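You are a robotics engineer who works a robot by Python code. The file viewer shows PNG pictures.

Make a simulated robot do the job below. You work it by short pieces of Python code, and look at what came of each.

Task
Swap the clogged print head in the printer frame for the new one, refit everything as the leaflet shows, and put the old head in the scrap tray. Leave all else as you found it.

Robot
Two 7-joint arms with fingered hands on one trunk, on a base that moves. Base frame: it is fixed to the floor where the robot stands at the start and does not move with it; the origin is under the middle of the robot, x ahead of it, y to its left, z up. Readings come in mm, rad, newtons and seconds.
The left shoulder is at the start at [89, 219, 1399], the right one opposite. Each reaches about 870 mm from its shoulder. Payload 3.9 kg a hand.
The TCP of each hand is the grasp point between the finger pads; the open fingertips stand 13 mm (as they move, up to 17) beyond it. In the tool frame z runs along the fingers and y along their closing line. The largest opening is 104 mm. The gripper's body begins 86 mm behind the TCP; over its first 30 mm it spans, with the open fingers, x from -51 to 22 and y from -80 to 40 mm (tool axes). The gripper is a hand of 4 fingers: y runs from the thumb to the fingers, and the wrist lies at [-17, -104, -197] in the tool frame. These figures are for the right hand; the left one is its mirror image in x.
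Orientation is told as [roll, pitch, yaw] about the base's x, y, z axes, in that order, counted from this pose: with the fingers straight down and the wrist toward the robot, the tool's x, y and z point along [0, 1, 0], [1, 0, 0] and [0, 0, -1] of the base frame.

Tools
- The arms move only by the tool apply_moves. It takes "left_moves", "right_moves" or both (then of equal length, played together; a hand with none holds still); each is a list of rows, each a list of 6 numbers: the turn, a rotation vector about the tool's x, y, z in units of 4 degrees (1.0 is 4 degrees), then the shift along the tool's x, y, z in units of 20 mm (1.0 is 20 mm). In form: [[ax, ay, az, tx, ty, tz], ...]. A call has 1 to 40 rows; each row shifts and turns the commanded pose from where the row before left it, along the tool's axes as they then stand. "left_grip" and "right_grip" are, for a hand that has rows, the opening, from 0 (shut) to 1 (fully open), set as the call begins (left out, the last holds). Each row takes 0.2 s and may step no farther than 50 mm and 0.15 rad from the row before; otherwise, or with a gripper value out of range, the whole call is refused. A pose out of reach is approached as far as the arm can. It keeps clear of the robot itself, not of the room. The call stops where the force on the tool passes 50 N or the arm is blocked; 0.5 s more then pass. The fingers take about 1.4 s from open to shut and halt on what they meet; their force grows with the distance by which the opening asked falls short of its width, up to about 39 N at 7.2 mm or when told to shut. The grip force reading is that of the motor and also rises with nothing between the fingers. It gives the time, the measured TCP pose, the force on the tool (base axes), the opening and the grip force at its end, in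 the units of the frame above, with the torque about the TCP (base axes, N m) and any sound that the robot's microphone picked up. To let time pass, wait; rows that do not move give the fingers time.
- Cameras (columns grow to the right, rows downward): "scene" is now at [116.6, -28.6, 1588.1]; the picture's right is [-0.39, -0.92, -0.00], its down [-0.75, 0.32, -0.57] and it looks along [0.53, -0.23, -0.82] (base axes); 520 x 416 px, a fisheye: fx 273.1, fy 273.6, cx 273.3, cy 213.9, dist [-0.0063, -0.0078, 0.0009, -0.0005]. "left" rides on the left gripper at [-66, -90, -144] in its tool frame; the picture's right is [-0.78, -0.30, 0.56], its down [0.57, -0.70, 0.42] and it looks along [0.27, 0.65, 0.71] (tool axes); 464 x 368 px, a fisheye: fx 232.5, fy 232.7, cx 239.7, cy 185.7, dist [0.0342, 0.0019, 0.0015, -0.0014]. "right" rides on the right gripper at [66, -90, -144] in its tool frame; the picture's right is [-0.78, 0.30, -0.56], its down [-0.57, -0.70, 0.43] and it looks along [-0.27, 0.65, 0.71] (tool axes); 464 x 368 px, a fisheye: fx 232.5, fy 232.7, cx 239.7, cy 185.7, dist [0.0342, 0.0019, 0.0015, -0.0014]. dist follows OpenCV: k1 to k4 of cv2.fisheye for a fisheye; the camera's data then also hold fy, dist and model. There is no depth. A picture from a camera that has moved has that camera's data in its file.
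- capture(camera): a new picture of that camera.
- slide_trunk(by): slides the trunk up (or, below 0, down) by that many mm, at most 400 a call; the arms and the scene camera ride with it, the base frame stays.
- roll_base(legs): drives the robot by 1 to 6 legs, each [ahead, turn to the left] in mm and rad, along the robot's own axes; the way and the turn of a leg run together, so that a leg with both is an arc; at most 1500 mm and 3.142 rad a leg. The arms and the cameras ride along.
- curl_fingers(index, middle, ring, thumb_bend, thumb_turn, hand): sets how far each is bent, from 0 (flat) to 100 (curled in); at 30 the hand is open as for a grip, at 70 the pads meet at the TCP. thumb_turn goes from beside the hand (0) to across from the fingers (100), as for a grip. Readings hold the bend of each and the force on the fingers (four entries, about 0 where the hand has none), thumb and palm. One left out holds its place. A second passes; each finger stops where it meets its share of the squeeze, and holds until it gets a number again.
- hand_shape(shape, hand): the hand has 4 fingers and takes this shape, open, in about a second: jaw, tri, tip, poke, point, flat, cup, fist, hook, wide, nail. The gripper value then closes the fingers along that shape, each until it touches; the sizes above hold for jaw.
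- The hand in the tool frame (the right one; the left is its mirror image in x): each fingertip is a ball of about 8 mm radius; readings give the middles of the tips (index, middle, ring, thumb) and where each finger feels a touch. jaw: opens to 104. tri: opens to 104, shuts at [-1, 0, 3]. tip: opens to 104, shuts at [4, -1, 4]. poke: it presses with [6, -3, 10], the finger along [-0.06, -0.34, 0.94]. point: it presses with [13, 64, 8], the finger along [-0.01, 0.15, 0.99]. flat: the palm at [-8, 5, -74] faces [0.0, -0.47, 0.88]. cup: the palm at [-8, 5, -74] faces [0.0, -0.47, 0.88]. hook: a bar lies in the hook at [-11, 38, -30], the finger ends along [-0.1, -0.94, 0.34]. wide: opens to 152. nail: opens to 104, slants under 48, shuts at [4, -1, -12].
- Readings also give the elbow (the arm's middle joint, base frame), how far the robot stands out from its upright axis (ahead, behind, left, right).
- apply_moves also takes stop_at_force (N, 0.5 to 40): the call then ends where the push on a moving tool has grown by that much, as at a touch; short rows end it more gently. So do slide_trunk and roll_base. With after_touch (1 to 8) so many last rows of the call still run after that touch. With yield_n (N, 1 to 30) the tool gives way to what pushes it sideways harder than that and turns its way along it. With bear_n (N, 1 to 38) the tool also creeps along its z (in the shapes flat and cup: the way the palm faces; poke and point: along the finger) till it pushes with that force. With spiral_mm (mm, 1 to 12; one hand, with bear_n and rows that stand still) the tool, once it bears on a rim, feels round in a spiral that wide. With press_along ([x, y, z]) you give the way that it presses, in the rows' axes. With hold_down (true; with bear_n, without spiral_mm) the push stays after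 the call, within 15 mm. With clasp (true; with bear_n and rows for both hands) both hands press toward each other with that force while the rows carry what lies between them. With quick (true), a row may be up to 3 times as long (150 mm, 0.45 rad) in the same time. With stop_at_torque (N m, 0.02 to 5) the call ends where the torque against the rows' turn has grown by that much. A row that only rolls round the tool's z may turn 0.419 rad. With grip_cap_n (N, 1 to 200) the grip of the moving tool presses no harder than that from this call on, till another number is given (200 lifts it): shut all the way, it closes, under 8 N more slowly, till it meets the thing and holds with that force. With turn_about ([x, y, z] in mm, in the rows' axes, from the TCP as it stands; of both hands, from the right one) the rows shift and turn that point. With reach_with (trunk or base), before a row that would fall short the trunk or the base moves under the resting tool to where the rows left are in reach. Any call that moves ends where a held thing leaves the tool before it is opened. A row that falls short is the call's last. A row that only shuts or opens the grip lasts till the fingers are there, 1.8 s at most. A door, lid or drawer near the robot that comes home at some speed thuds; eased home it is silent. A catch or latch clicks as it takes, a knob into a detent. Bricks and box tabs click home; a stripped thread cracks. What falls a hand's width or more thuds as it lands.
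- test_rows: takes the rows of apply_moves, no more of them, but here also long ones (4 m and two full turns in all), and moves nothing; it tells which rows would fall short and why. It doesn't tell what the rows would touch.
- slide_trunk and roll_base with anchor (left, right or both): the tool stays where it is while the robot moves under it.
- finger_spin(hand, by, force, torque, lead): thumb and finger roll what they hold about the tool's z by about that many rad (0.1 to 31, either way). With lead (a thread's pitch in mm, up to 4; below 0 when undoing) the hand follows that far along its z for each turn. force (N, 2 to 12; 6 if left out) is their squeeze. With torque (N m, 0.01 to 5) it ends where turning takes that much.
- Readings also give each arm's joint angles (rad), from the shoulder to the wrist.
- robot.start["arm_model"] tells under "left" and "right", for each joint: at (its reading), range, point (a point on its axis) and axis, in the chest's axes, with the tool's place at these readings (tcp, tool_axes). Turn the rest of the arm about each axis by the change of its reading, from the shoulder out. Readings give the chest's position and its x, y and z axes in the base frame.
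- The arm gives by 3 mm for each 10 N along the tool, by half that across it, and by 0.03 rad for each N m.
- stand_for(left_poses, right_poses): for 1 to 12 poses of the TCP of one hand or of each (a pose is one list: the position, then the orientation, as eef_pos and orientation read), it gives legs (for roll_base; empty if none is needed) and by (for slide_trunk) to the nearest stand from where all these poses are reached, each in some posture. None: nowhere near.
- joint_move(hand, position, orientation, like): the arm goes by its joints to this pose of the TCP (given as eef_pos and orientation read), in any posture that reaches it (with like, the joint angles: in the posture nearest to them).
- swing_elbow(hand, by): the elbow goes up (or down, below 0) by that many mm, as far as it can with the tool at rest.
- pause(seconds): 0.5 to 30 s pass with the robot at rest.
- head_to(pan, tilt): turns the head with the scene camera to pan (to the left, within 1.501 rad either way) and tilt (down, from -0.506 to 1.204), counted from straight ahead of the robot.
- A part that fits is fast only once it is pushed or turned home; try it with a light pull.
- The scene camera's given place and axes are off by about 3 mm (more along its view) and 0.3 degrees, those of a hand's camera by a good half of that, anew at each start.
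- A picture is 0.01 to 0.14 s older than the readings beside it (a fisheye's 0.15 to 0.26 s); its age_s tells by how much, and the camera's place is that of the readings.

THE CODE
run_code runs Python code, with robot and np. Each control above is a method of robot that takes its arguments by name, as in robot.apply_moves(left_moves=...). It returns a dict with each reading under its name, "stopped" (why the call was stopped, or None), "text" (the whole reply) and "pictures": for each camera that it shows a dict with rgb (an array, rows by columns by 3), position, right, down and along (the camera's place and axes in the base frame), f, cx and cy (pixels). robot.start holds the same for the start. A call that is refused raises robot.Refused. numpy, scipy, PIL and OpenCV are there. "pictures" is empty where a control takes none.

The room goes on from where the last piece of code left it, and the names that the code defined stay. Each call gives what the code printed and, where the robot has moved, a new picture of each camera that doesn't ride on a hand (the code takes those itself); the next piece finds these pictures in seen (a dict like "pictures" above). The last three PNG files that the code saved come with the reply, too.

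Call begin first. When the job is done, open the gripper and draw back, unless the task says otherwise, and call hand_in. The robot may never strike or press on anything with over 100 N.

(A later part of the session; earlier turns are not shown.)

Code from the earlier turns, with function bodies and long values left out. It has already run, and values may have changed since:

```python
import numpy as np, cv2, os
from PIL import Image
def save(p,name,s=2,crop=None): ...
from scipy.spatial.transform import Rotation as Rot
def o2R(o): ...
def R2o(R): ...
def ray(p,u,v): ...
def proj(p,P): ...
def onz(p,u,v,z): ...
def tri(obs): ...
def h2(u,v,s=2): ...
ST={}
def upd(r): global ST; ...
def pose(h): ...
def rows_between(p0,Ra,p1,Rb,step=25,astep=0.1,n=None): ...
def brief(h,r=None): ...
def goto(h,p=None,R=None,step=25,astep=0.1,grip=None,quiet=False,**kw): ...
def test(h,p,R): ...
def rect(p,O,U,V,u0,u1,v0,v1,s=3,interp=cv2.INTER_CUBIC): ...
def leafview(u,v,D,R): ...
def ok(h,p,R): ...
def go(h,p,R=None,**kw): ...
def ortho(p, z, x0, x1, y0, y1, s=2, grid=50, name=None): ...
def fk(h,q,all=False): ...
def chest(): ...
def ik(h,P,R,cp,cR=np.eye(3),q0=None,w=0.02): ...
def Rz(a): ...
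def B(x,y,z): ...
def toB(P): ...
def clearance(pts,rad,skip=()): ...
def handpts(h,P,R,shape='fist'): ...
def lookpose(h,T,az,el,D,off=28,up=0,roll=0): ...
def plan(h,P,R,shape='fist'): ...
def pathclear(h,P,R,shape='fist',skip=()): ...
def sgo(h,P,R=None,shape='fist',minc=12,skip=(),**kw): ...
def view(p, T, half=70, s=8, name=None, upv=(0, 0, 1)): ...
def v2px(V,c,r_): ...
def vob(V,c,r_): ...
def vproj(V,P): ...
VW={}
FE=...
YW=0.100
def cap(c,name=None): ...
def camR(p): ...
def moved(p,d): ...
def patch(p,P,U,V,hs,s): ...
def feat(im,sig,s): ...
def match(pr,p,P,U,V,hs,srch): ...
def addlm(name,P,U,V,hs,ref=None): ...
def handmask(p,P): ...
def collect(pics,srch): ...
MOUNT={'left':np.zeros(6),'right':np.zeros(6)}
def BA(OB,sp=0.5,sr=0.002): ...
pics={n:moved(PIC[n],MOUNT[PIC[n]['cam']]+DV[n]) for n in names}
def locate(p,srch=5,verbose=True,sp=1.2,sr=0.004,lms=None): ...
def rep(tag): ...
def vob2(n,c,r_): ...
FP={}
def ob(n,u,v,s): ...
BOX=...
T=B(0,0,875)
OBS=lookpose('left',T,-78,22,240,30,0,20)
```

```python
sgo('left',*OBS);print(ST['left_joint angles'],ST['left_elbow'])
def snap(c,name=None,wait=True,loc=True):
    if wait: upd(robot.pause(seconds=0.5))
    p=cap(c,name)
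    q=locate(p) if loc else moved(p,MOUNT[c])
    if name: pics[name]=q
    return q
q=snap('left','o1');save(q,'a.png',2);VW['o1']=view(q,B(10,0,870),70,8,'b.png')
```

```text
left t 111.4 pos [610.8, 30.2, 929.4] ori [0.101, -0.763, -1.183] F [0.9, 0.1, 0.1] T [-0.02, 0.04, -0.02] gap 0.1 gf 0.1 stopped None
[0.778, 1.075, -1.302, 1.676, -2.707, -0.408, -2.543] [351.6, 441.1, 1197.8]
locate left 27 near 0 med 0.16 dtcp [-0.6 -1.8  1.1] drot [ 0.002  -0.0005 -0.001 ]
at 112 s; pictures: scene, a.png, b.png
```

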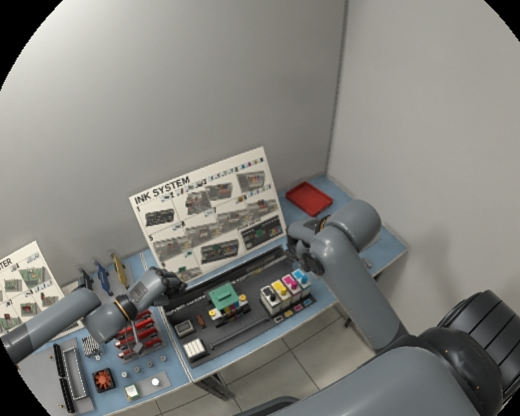

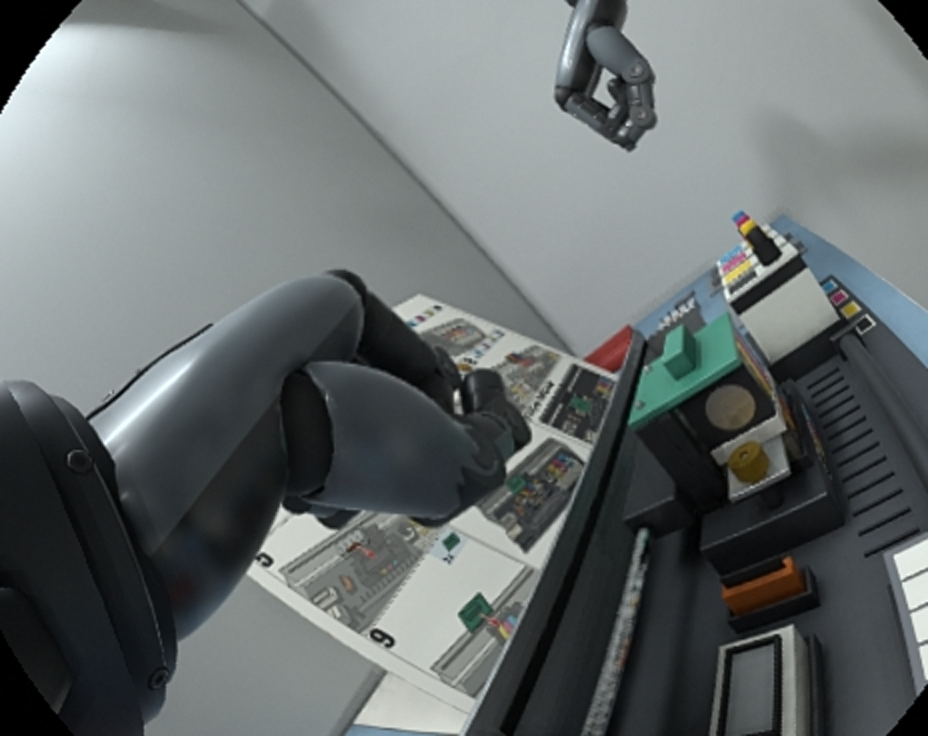

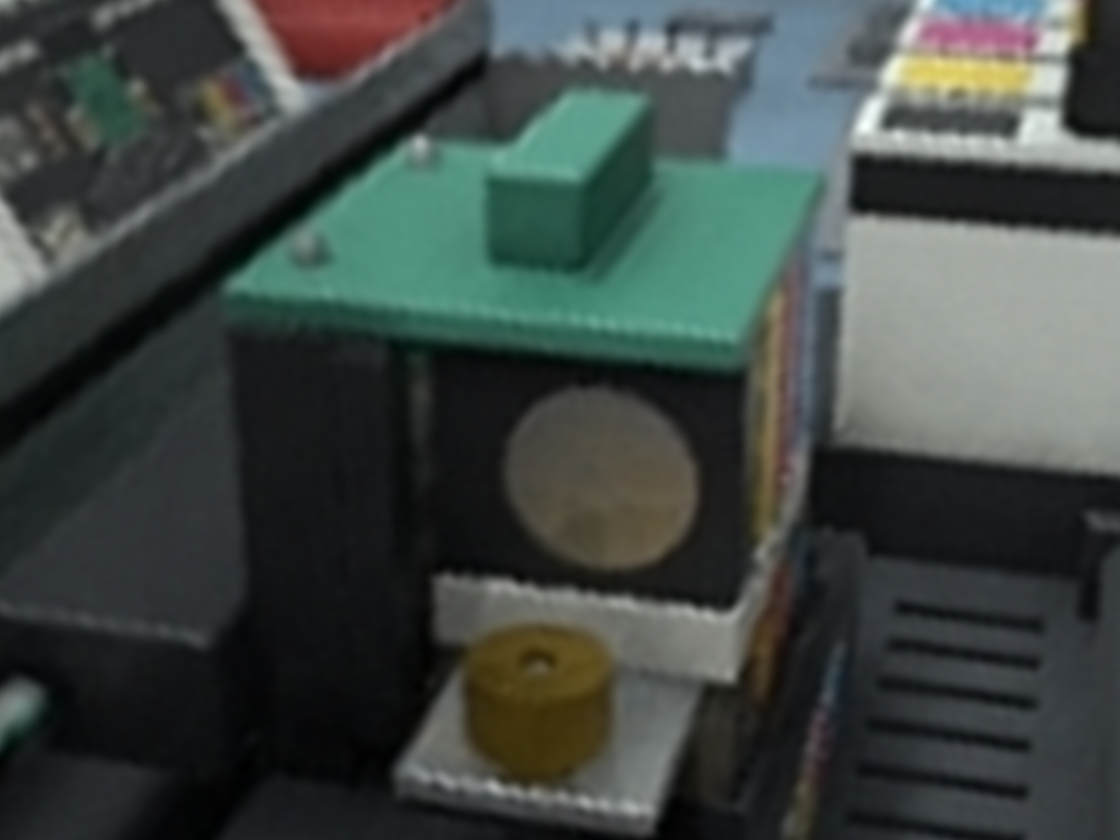

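```python
RD=o2R([0,0,YW])
sgo('right',B(8,-10,965),RD,shape='jaw')
def setgrip(h,g,n=1,**kw):
    r=upd(robot.apply_moves(**{h+'_moves':[[0]*6]*n,h+'_grip':g},**kw));return r
OQ=pics['o1']
def lsnap(wait=True):
    # left camera has not moved: reuse its located pose
    if wait: upd(robot.pause(seconds=0.5))
    p=cap('left');q=dict(OQ);q['rgb']=p['rgb'];q['hand']=p['hand'];q['tips']=p['tips'];return q
ims=[]
for sh in('tip','nail','tri'):
    upd(robot.hand_shape(shape=sh,hand='right'))
    row=[]
    for g in(0.38,0.2,0.1):
        setgrip('right',g);q=lsnap();print(sh,g,ST['right_finger_gap'],ST['right_fingertips'],ST['right_bend'])
        V=view(q,pose('right')[0]+[0,0,25],(55,50),4);row.append(V['im'])
    ims.append(np.hstack(row))
Image.fromarray(np.vstack(ims)).save('a.png')
```

```text
right t 114.0 pos [552.9, -70.9, 963.4] ori [0.001, 0.003, 0.102] F [0.3, -0.4, -0.9] T [0.02, -0.02, 0.01] gap 0.1 gf 0.1 stopped None
tip 0.38 40.0 [[9.2, 26.8, 4.2], [-11.2, -3.4, -45.0], [-30.3, -7.4, -53.1], [-0.1, -29.7, 3.1]] [55.0, 93.0, 95.0, 55.0, 100.0]
tip 0.2 19.4 [[7.8, 17.2, 3.8], [-12.0, -3.9, -45.8], [-30.1, -7.5, -53.8], [-0.1, -18.6, 2.8]] [62.0, 93.0, 95.0, 62.0, 100.0]
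tip 0.1 10.8 [[8.2, 11.9, 4.3], [-12.0, -3.9, -45.8], [-30.1, -7.5, -53.8], [0.3, -13.2, 3.0]] [66.0, 93.0, 95.0, 65.0, 100.0]
nail 0.38 39.6 [[10.0, 25.7, -10.7], [-11.0, -3.5, -45.0], [-30.8, -6.6, -53.4], [1.1, -29.2, -13.3]] [66.0, 93.0, 95.0, 44.0, 100.0]
nail 0.2 20.6 [[9.5, 17.3, -12.4], [-11.0, -4.1, -46.1], [-30.1, -7.3, -53.9], [1.4, -19.1, -12.7]] [72.0, 93.0, 95.0, 50.0, 100.0]
nail 0.1 10.1 [[8.3, 12.5, -12.1], [-11.0, -4.1, -46.1], [-30.1, -7.3, -53.9], [-0.6, -13.8, -12.8]] [74.0, 93.0, 95.0, 50.0, 100.0]
tri 0.38 38.8 [[8.7, 28.1, 5.0], [-11.4, 27.8, 4.0], [-30.1, -7.3, -53.9], [0.1, -29.3, 2.7]] [55.0, 54.0, 95.0, 55.0, 100.0]
tri 0.2 19.9 [[7.8, 18.3, 3.8], [-10.9, 17.8, 3.8], [-30.1, -7.3, -53.9], [0.3, -19.5, 3.1]] [62.0, 62.0, 95.0, 62.0, 100.0]
tri 0.1 8.8 [[8.6, 12.8, 4.0], [-11.2, 13.1, 3.8], [-30.3, -6.8, -53.6], [-1.1, -13.5, 4.1]] [66.0, 66.0, 95.0, 68.0, 100.0]
at 134 s; pictures: scene, a.png
```

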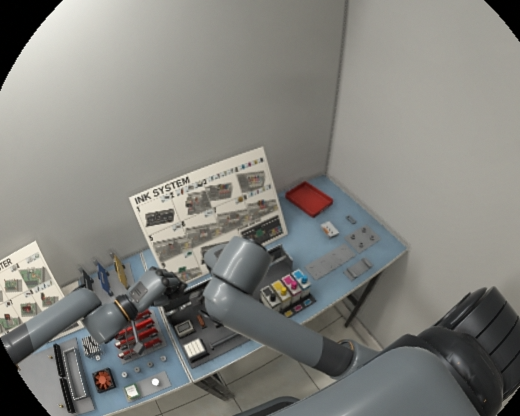

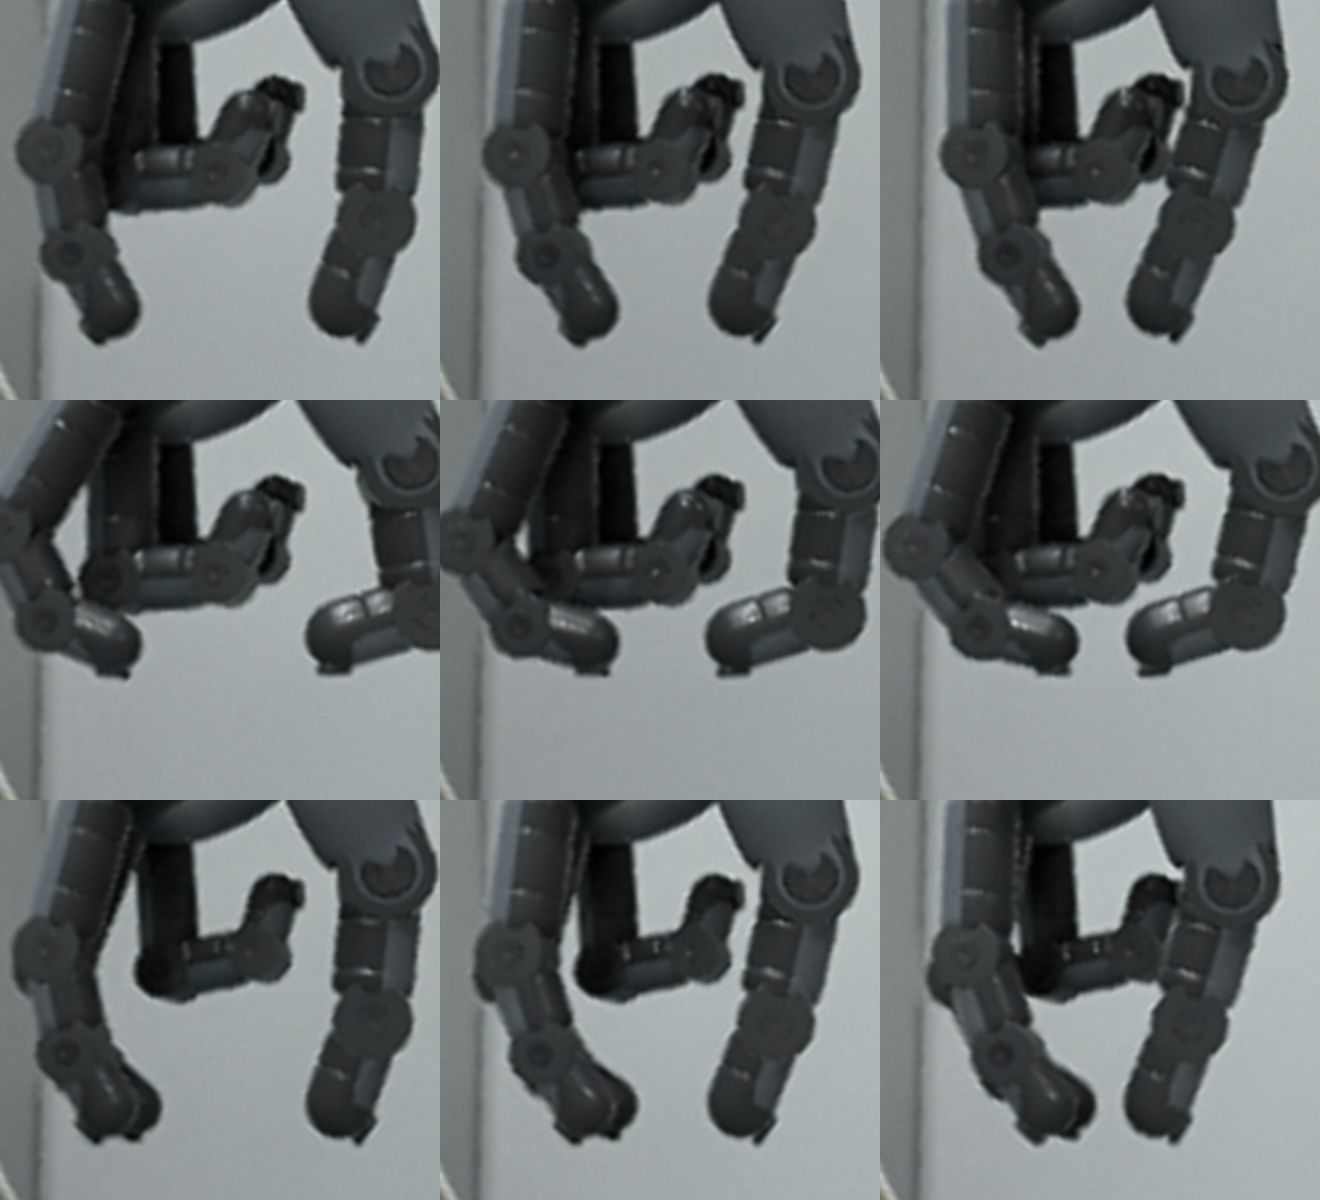

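```python
def rel(h,d=(0,0,0),rot=(0,0,0),step=20,astep=0.08,n=None,grip=None,quiet=False,extra=0,**kw):
    # d, rot in bench axes, from the commanded pose
    p0,Ra=pose(h);Rb=Rot.from_rotvec(Rz(YW)@np.array(rot,float)).as_matrix()@Ra
    rows=rows_between(p0,Ra,p0+Rz(YW)@np.array(d,float),Rb,step,astep,n)+[[0]*6]*extra
    a={h+'_moves':rows}
    if grip is not None:a[h+'_grip']=grip
    r=upd(robot.apply_moves(**a,**kw))
    if not quiet: bb(h);sounds(r)
    return r
def sounds(r):
    for l in r['text'].split('\n'):
        k=l.split(':')[0]
        if not(k.startswith('left_') or k.startswith('right_') or k in('time_s','trunk travel left (down, up)','robot x, y, heading','stands out','chest position','chest axes','head pan, tilt')): print('   >>',l)
def bb(h):
    p,R=pose(h);print(h,'B',toB(p).round(1),'ori',(np.array(ST[h+'_orientation'])-[0,0,YW]).round(3),'F',(np.array(ST[h+'_force'])@Rz(YW)).round(1),'T',(np.array(ST[h+'_wrist_torque'])@Rz(YW)).round(2),'gap',ST[h+'_finger_gap'],'gf',ST[h+'_gripper_force'],'ff',ST[h+'_finger forces'],'stop:',ST.get('stopped'))
def draw(V,pts=(),segs=(),circ=(),col=(255,0,0)):
    im=V['im']
    for P in pts:
        c=vproj(V,P);cv2.drawMarker(im,(int(round(c[0])),int(round(c[1]))),col,cv2.MARKER_CROSS,9,1)
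    for A,Bp in segs:
        a=vproj(V,A);b=vproj(V,Bp);cv2.line(im,tuple(np.round(a*16).astype(int).tolist()),tuple(np.round(b*16).astype(int).tolist()),col,1,cv2.LINE_AA,4)
    for P,r in circ:
        c=vproj(V,P);rr=r*V['s']*np.linalg.norm(V['T']-V['p']['position'])/np.linalg.norm(P-V['p']['position'])
        cv2.circle(im,tuple(np.round(c*16).astype(int).tolist()),int(rr*16),col,1,cv2.LINE_AA,4)
    return V
def boxsegs(x0,x1,y0,y1,z0,z1,f=None):
    f=f or (lambda v:B(*v));S=[]
    for y in(y0,y1):
        for z in(z0,z1):S.append((f((x0,y,z)),f((x1,y,z))))
    for x in(x0,x1):
        for z in(z0,z1):S.append((f((x,y0,z)),f((x,y1,z))))
        if z0!=z1:
            for y in(y0,y1):S.append((f((x,y,z0)),f((x,y,z1))))
    return S
def gam(im,g=0.7): return (255*(im/255.)**g).astype(np.uint8)
def both(T,half=(45,40),s=7,name='a.png',segs=(),pts=(),tips=(),g=0.7,left=True):
    global QR,QL,VL,VR
    QR=snap('right');P,R=QR.get('tcp',pose('right'))
    print('vis tcp B',toB(P).round(2),'ori',(R2o(R)-[0,0,YW]).round(4))
    tp=[P+R@np.array(ST['right_fingertips'][i]) for i in tips]
    if tips:print('tips B',[toB(t).round(1).tolist() for t in tp])
    VR=view(QR,T,half,s);Vs=[VR]
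    if left: QL=lsnap(False);VL=view(QL,T,half,s);Vs=[VL,VR]
    for V in Vs:
        V['im']=gam(V['im'],g);draw(V,pts,segs);draw(V,circ=[(t,8) for t in tp],col=(255,255,0))
    Image.fromarray(np.hstack([V['im'] for V in Vs])).save(name)
    return P,R
setgrip('right',0.24)
goto('right',B(8.7,1,922),RD)
both(B(8,0,905),segs=boxsegs(3,13.4,-17.2,17.2,906,906)+boxsegs(-17,40.5,-31,31,894,894),tips=(0,1,3));
```

```text
right t 135.6 pos [551.4, -63.4, 921.9] ori [-0.002, -0.004, 0.092] F [-0.4, -0.2, -0.3] T [-0.02, 0.02, -0.01] gap 23.3 gf 0.1 stopped None
locate right 40 near 2 med 0.14 dtcp [-0.3 -1.5  0.3] drot [-0.002  -0.0014 -0.0019]
vis tcp B [  6.98  -2.03 922.43] ori [-0.0041 -0.0053 -0.0099]
tips B [[27.6, 6.8, 918.4], [27.8, -12.7, 918.4], [-13.6, -2.4, 918.8]]
at 136 s; pictures: scene, a.png
```

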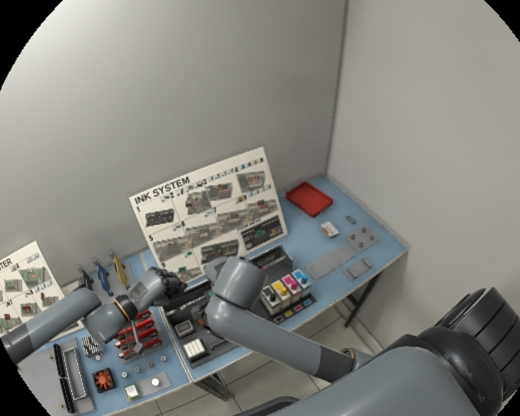

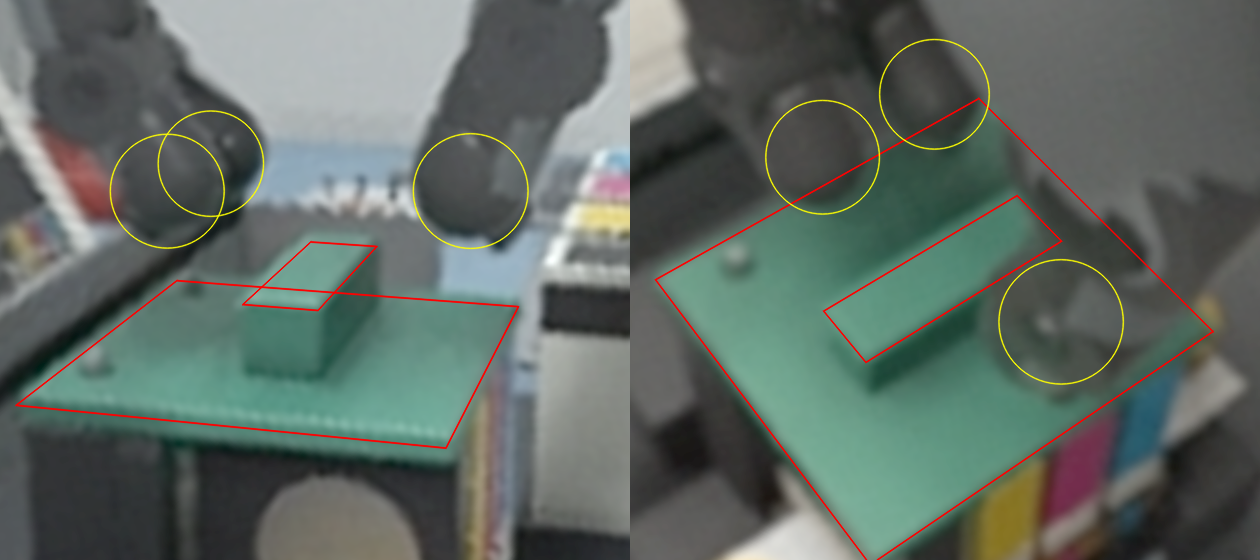

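```python
rel('right',(1.2,2.5,-8),(0.004,0.005,0.008),grip=0.2)
rel('right',(0,0,-9),step=2,stop_at_force=2.5)
both(B(8,0,900),segs=boxsegs(3,13.4,-17.2,17.2,906,906),tips=(0,1,3));
```

```text
right B [  7.9   1.4 914.1] ori [0.002 0.005 0.002] F [ 0.3 -0.3 -0.1] T [0.   0.03 0.01] gap 22.5 gf 17.7 ff [0.0, 0.1, 0.0, 0.1, 0.1, 0.0] stop: None
   >> right joints allow a turn about the tool's z of: [0.873, -4.538]
right B [  7.7   1.6 913.9] ori [0.002 0.003 0.002] F [0.4 1.1 0.7] T [-0.01 -0.02 -0.02] gap 18.6 gf 0.0 ff [0.0, 0.0, 0.0, 0.0, 0.0, 0.1] stop: stopped in row 1 (right hand): the force on the tool changed by as much as was asked; the commanded pose now lies on the row's line, as far along as the tool got
   >> right joints allow a turn about the tool's z of: [0.873, -4.538]
   >> stopped in row 1 (right hand): the force on the tool changed by as much as was asked; the commanded pose now lies on the row's line, as far along as the tool got
locate right 44 near 2 med 0.14 dtcp [-0.5 -0.5 -1.1] drot [-0.001  -0.0002 -0.0024]
vis tcp B [  7.51   1.33 912.88] ori [ 0.001   0.0029 -0.0004]
tips B [[27.1, 9.2, 908.9], [26.0, -9.9, 909.3], [-10.7, 1.5, 909.9]]
at 138 s; pictures: scene, a.png
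```

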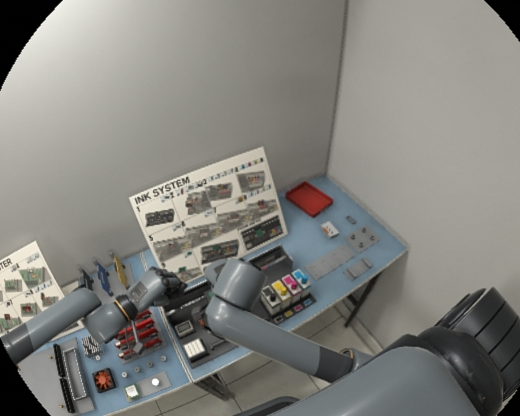

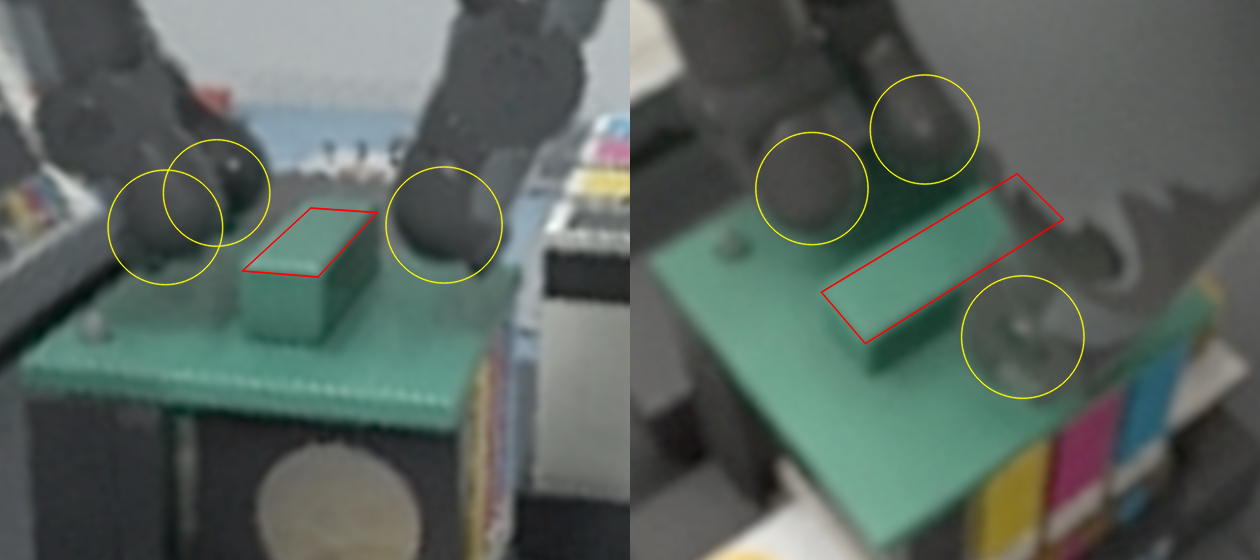

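```python
rel('right',(0,0,-9),step=2,stop_at_force=3)
both(B(8,0,900),segs=boxsegs(3,13.4,-17.2,17.2,906,906),tips=(0,1,3));
```

```text
right B [ 10.    2.5 906.4] ori [0.004 0.003 0.002] F [ 0.2 -0.5 -0.2] T [ 0.01 -0.01  0.03] gap 21.3 gf 0.1 ff [0.0, 0.0, 0.0, 0.1, 0.7, 0.1] stop: stopped in row 5 (right hand): the force on the tool changed by as much as was asked; the commanded pose now lies on the row's line, as far along as the tool got
   >> right joints allow a turn about the tool's z of: [0.698, -4.538]
   >> stopped in row 5 (right hand): the force on the tool changed by as much as was asked; the commanded pose now lies on the row's line, as far along as the tool got
locate right 43 near 2 med 0.14 dtcp [-0.9 -0.8  0.2] drot [-0.001  -0.0002 -0.0021]
vis tcp B [  9.71   2.87 908.06] ori [ 0.001   0.0029 -0.0001]
tips B [[28.0, 11.1, 904.1], [28.2, -8.3, 904.5], [-8.5, 3.1, 905.1]]
at 140 s; pictures: scene, a.png
```

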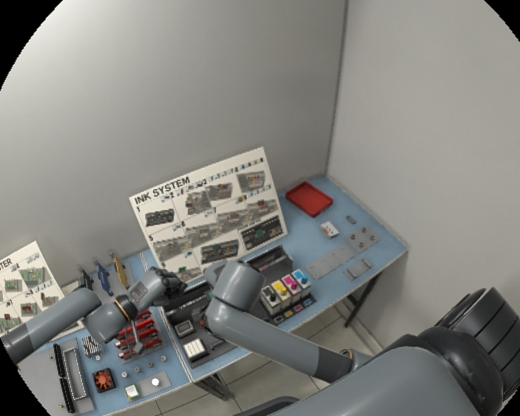

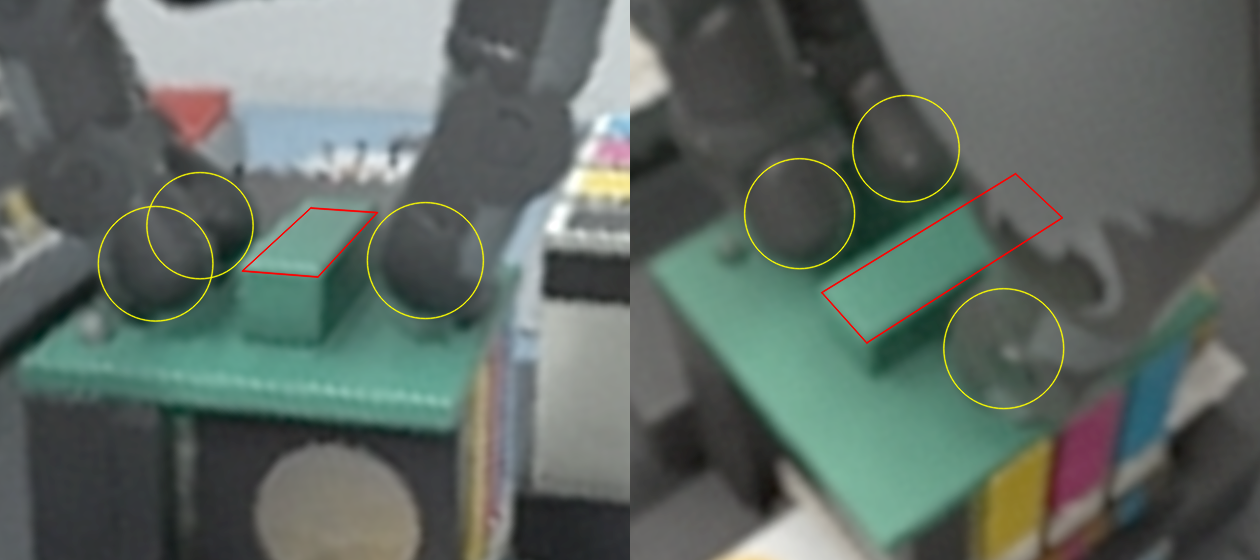

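```python
rel('right',(-1.5,-1.8,0))
r=upd(robot.apply_moves(right_moves=[[0]*6]*2,right_grip=0,grip_cap_n=14,bear_n=3));bb('right');sounds(r)
both(B(8,0,900),segs=boxsegs(3,13.4,-17.2,17.2,906,906),tips=(0,1,3));bb('right');print(ST['right_fingertips'])
```

```text
right B [  7.5   2.1 907.5] ori [0.004 0.003 0.002] F [0.1 0.2 1.3] T [0.01 0.03 0.  ] gap 19.9 gf 0.1 ff [0.1, 0.0, 0.0, 0.1, 0.1, 0.0] stop: None
   >> right joints allow a turn about the tool's z of: [0.873, -4.538]
right B [  9.7   1.3 906.8] ori [0.005 0.001 0.001] F [ 0.5 -0.3  3.2] T [ 0.02 -0.02  0.  ] gap 5.0 gf 14.3 ff [8.1, 7.1, 0.0, 0.1, 14.1, 0.0] stop: None
   >> right joints allow a turn about the tool's z of: [0.873, -4.538]
locate right 43 near 2 med 0.14 dtcp [-0.5 -1.2 -0.8] drot [-0.0006 -0.0015 -0.0033]
vis tcp B [  9.04   0.09 905.9 ] ori [ 0.0043 -0.0005 -0.0023]
tips B [[20.2, 7.9, 902.0], [20.8, -11.0, 901.4], [-2.7, -0.1, 902.7]]
right B [  9.7   1.3 906.7] ori [0.005 0.001 0.001] F [1.9 0.3 3.2] T [ 0.01 -0.07  0.01] gap 5.6 gf 14.3 ff [9.2, 7.3, 0.0, 0.1, 13.5, 0.1] stop: None
[[7.8, 11.1, 3.9], [-11.1, 11.8, 4.5], [-30.1, -4.8, -64.1], [-0.2, -11.7, 3.2]]
at 143 s; pictures: scene, a.png
```

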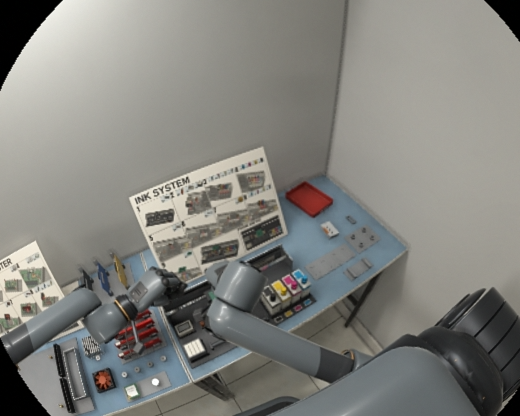

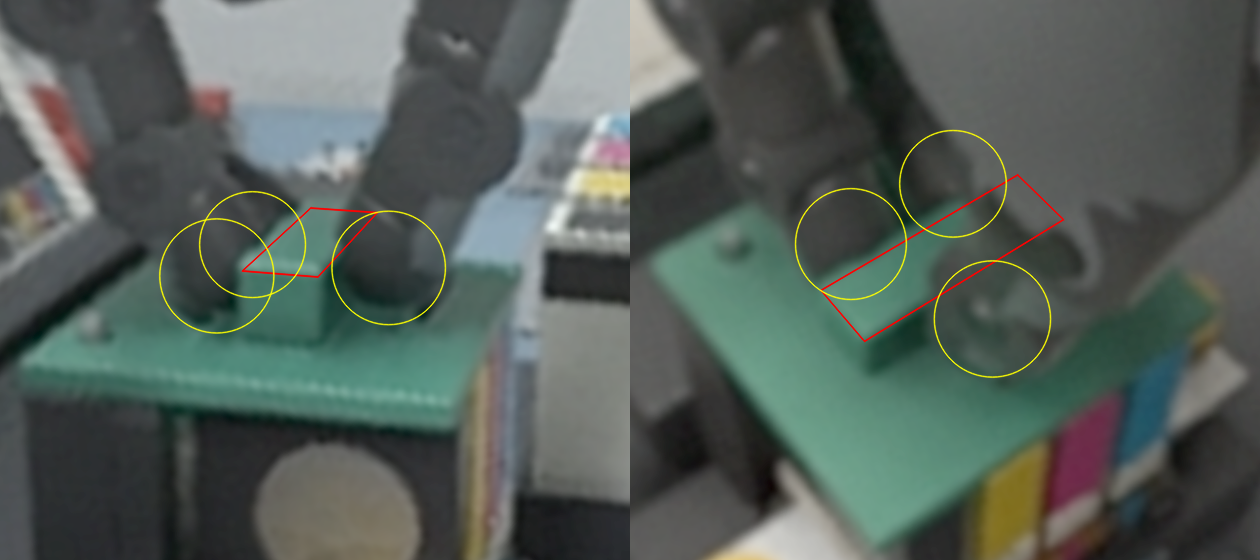

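```python
for i in range(3):
    rel('right',(0,0,2),extra=2)
both(B(8,0,900),segs=boxsegs(-17,40.5,-31,31,894,894));
```

```text
right B [  9.4   1.1 907. ] ori [0.002 0.001 0.003] F [3.7 1.5 0.6] T [ 0.03 -0.06  0.03] gap 5.7 gf 14.4 ff [8.1, 8.1, 0.0, 0.1, 12.1, 0.1] stop: None
   >> right joints allow a turn about the tool's z of: [0.873, -4.538]
right B [  9.4   1.  907.1] ori [0.002 0.003 0.003] F [ 1.7  1.1 -2.9] T [-0.04 -0.06  0.03] gap 5.7 gf 13.8 ff [7.1, 7.3, 0.0, 0.0, 12.4, 0.1] stop: None
   >> right joints allow a turn about the tool's z of: [0.873, -4.538]
right B [  8.    1.  911.4] ori [0.002 0.002 0.001] F [ 0.9 -0.1 -0.3] T [-0.   -0.01 -0.01] gap 5.6 gf 13.2 ff [6.8, 7.1, 0.0, 0.0, 14.4, 0.0] stop: None
   >> right joints allow a turn about the tool's z of: [0.873, -4.538]
   >> heard: pop
locate right 45 near 2 med 0.13 dtcp [-1.5 -0.7 -1.6] drot [-0.0028 -0.0003 -0.0026]
vis tcp B [  6.23   1.02 909.61] ori [-0.0008  0.003  -0.0016]
at 146 s; pictures: scene, a.png
```

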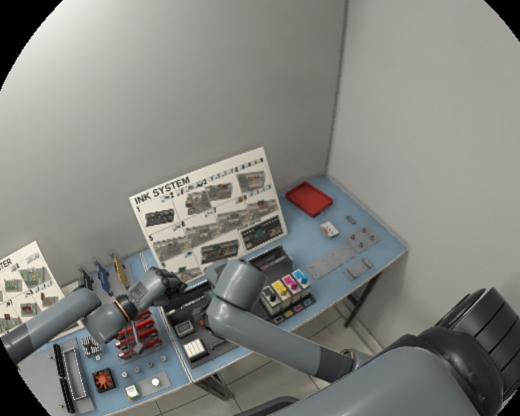

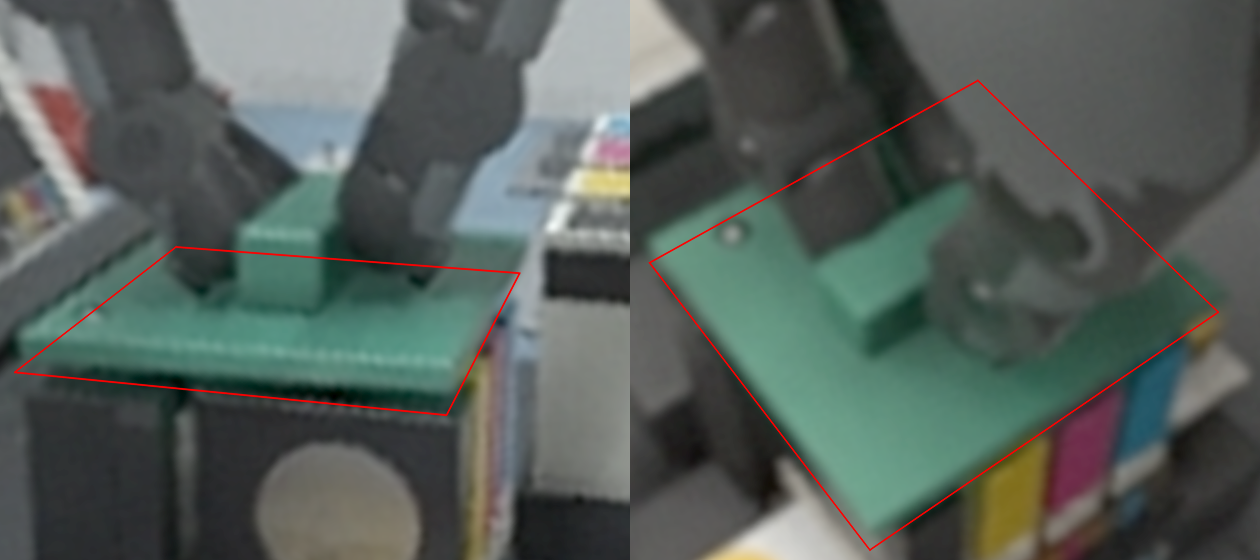

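```python
rel('right',(0.7,0,8),step=2)
rel('right',(0,0,32),step=8)
both(B(8,0,910),half=(50,55),s=6);
```

```text
right B [  9.7   2.  918. ] ori [0.    0.003 0.001] F [0.4 0.4 0.3] T [-0.01 -0.02 -0.04] gap 5.6 gf 14.1 ff [7.4, 6.5, 0.0, 0.0, 15.1, 0.1] stop: None
   >> right joints allow a turn about the tool's z of: [0.873, -4.538]
right B [  9.3   0.7 950.6] ori [0.002 0.003 0.001] F [ 1.1 -0.  -0.1] T [-0.01 -0.01  0.01] gap 5.7 gf 14.2 ff [7.3, 6.6, 0.0, 0.0, 15.5, 0.1] stop: None
   >> right joints allow a turn about the tool's z of: [0.873, -4.538]
locate right 40 near 2 med 0.13 dtcp [-1.5 -1.3  0.2] drot [-0.0027 -0.0023 -0.0016]
vis tcp B [  7.71  -0.67 950.85] ori [-0.0029  0.001  -0.0006]
at 149 s; pictures: scene, a.png
```

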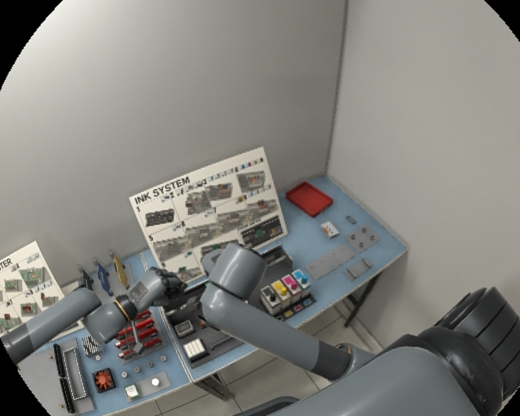

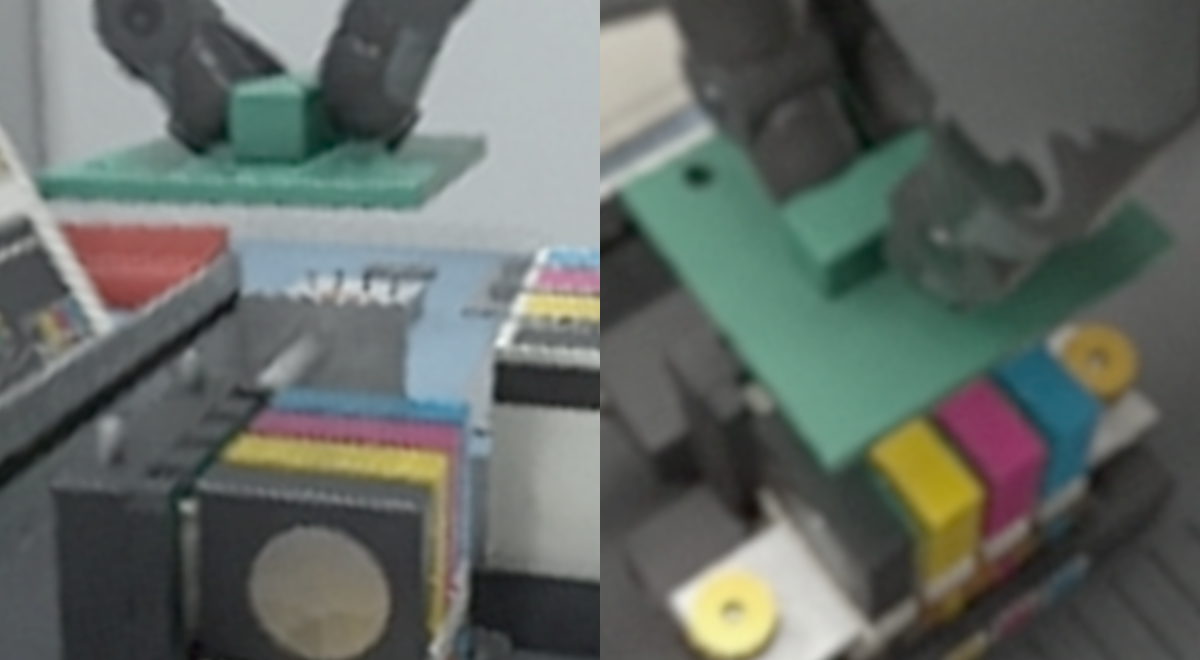

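```python
go('right',B(40,-320,955),RD)
go('right',B(72,-320,850),RD);bb('right')
QR=snap('right');save(QR,'a.png',2)
```

```text
right t 152.0 pos [615.6, -378.4, 954.4] ori [0.0, -0.001, 0.103] F [0.3, -0.1, 0.0] T [0.0, -0.03, -0.01] gap 5.7 gf 14.2 stopped None
right t 153.4 pos [646.9, -375.0, 850.1] ori [0.0, -0.001, 0.103] F [0.1, 0.1, -0.2] T [0.03, 0.04, -0.01] gap 5.7 gf 14.3 stopped None
right B [  71.4 -320.   850.1] ori [ 0.    -0.001  0.003] F [ 0.1  0.1 -0.2] T [ 0.03  0.04 -0.01] gap 5.7 gf 14.3 ff [7.4, 6.5, 0.1, 0.0, 14.3, 0.1] stop: None
locate right 16 near 0 med 0.12 dtcp [ 0.8 -0.  -0.6] drot [-0.0009  0.0024  0.0017]
at 154 s; pictures: scene, a.png
```

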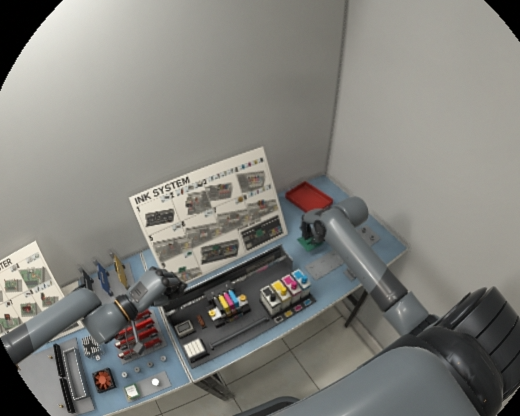

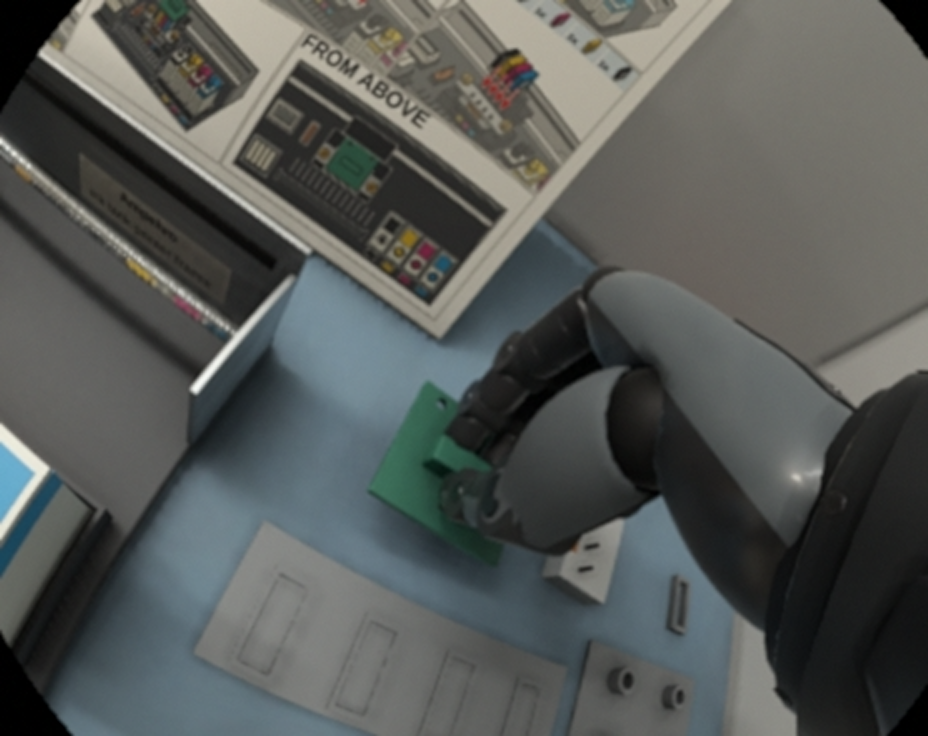

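```python
rel('right',(13,15,-22))
rel('right',(0,0,-22),step=2,stop_at_force=3)
QR=snap('right');print(toB(QR['tcp'][0]));COV_PUT=pose('right')
if abs(toB(pose('right')[0])[2]-815)<5:
    setgrip('right',0.24,2);bb('right')
    rel('right',(0,0,40),step=10)
    QR=snap('right','cov1');save(QR,'a.png',2)
```

```text
right B [  85.6 -305.   827.2] ori [0.    0.001 0.003] F [-0.3  0.5 -0.2] T [-0.02 -0.03  0.  ] gap 5.7 gf 14.2 ff [7.4, 6.5, 0.0, 0.0, 14.5, 0.0] stop: None
   >> right joints allow a turn about the tool's z of: [2.793, -1.92]
right B [  86.1 -304.1  817.2] ori [ 0.    -0.001  0.003] F [-0.1 -0.1  0. ] T [0.01 0.03 0.  ] gap 7.5 gf 14.1 ff [6.7, 6.6, 0.0, 0.1, 14.4, 0.0] stop: stopped in row 8 (right hand): the force on the tool changed by as much as was asked; the commanded pose now lies on the row's line, as far along as the tool got
   >> right joints allow a turn about the tool's z of: [2.793, -1.745]
   >> stopped in row 8 (right hand): the force on the tool changed by as much as was asked; the commanded pose now lies on the row's line, as far along as the tool got
locate right 12 near 0 med 0.11 dtcp [-0.2  0.9 -0.3] drot [-0.0013  0.002   0.0028]
[  86.01273219 -303.16962044  816.78435968]
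right B [  85.6 -304.8  816. ] ori [ 0.    -0.001  0.003] F [ 0.1 -0.4  0.4] T [ 0.02 -0.03 -0.04] gap 26.5 gf 0.0 ff [0.0, 0.0, 0.0, 0.1, 0.0, 0.0] stop: None
right B [  85.8 -304.2  857.3] ori [ 0.    -0.003  0.003] F [-0.6 -0.1  0.2] T [-0.   -0.02  0.  ] gap 26.0 gf 0.0 ff [0.0, 0.0, 0.0, 0.1, 0.0, 0.0] stop: None
   >> right joints allow a turn about the tool's z of: [3.142, -2.443]
locate right 20 near 0 med 0.11 dtcp [-1.1  0.8  0.2] drot [-0.0018  0.0023  0.    ]
at 161 s; pictures: scene, a.png
```

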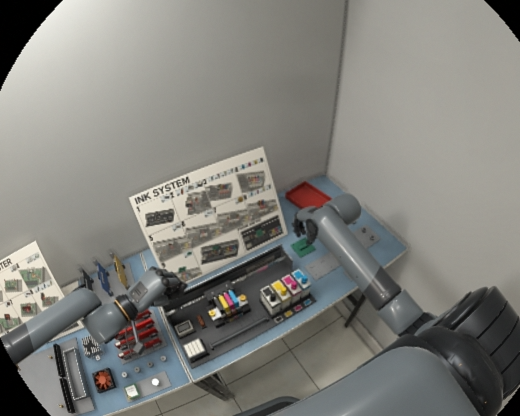

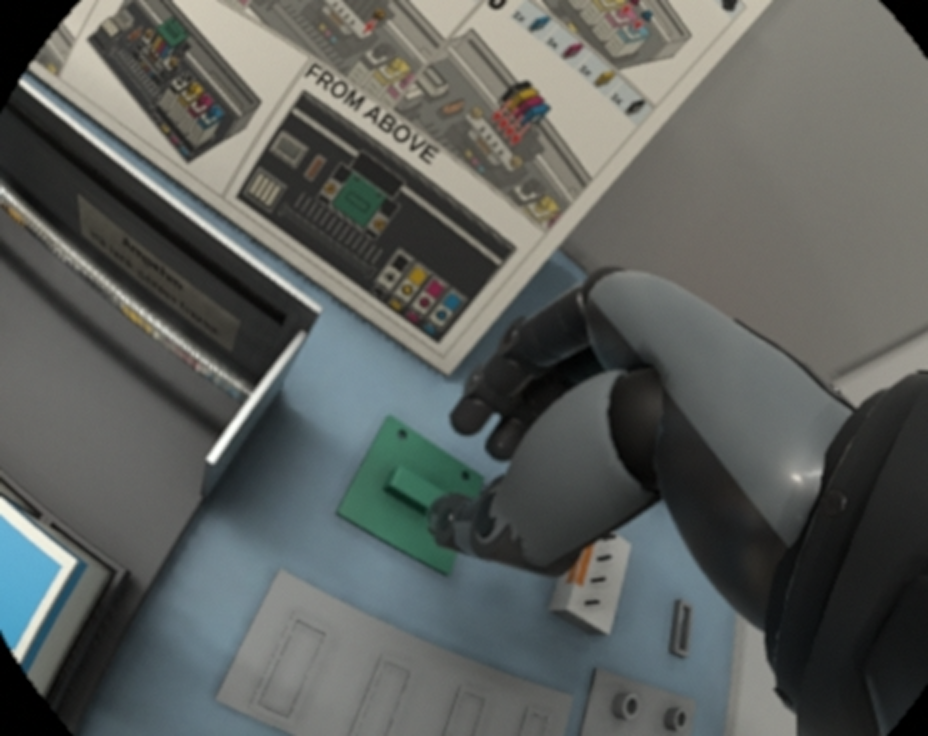

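```python
go('right',B(30,-340,960),RD)
BOX['carr']=(-25,80,-54,54,899)
T=B(8,0,890)
for az,el,D,off,up,roll in[(-78,88,195,30,0,0),(-85,55,195,30,0,10),(-40,65,195,30,0,0)]:
    P,R=lookpose('left',T,az,el,D,off,up,roll);print(az,el,roll,end=' ');plan('left',P,R)
q=lsnap();VW['o2']=view(q,B(10,0,875),50,11,'a.png')
P,R=lookpose('left',T,-85,55,195,30,0,10);sgo('left',P,R);q=snap('left','d1');VW['d1']=view(q,T,50,11,'b.png')
P,R=lookpose('left',T,-78,88,195,30,0,0);sgo('left',P,R);q=snap('left','d2');VW['d2']=view(q,T,50,11);Image.fromarray(gam(VW['d2']['im'])).save('c.png')
```

```text
right t 162.0 pos [606.5, -398.9, 959.3] ori [0.001, 0.003, 0.102] F [0.5, -0.7, -0.1] T [0.02, 0.01, 0.03] gap 26.0 gf 0.0 stopped None
-78 88 0 [638. -24. 929.] [ 0.16  0.39 -0.86] ('carr', 24) ik 0.0 [ 1.48  0.53 -1.68  1.29 -1.67  0.94 -2.96] mg 0.04 7 elb [ 478.  262. 1294.]
-85 55 10 [641. -29. 926.] [ 0.04 -0.17 -1.17] ('carr', 30) ik 0.0 [ 1.81  0.59 -2.23  1.52 -2.28 -0.15 -2.11] mg 0.33 3 elb [ 471.  259. 1380.]
-40 65 0 [584.  29. 921.] [ 0.01  0.02 -0.23] ('carr', 31) ik 0.0 [ 1.43  0.86 -1.71  1.92 -2.4   0.97 -1.64] mg 0.46 5 elb [ 449.  352. 1307.]
left t 164.8 pos [640.1, -28.5, 925.3] ori [0.042, -0.167, -1.171] F [-0.8, -0.2, 0.1] T [0.01, 0.01, -0.01] gap 0.1 gf 0.0 stopped None
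locate left 40 near 2 med 0.15 dtcp [-0.1 -1.7  1. ] drot [0.0013 0.0017 0.001 ]
left hand would fall short: row 4, 5 (row 4: the arm would meet the robot's body; short by 2.0 mm and 0.122 rad; another posture of the arm reaches the last pose; with reach_with the robot looks for a place from which the rows are in reach)
Traceback (most recent call last):
  File "code38", line 9, in <module>
    P,R=lookpose('left',T,-78,88,195,30,0,0);sgo('left',P,R);q=snap('left','d2');VW['d2']=view(q,T,50,11);Image.fromarray(gam(VW['d2']['im'])).save('c.png')
                                             ~~~^^^^^^^^^^^^
  File "code14", line 12, in sgo
    return go(h,np.asarray(P,float),R,**kw)
  File "code6", line 9, in go
    if not ok(h,p,R): raise RuntimeError('unreachable')
                      ^^^^^^^^^^^^^^^^^^^^^^^^^^^^^^^^^
RuntimeError: unreachable
at 165 s; pictures: scene, a.png, b.png
```

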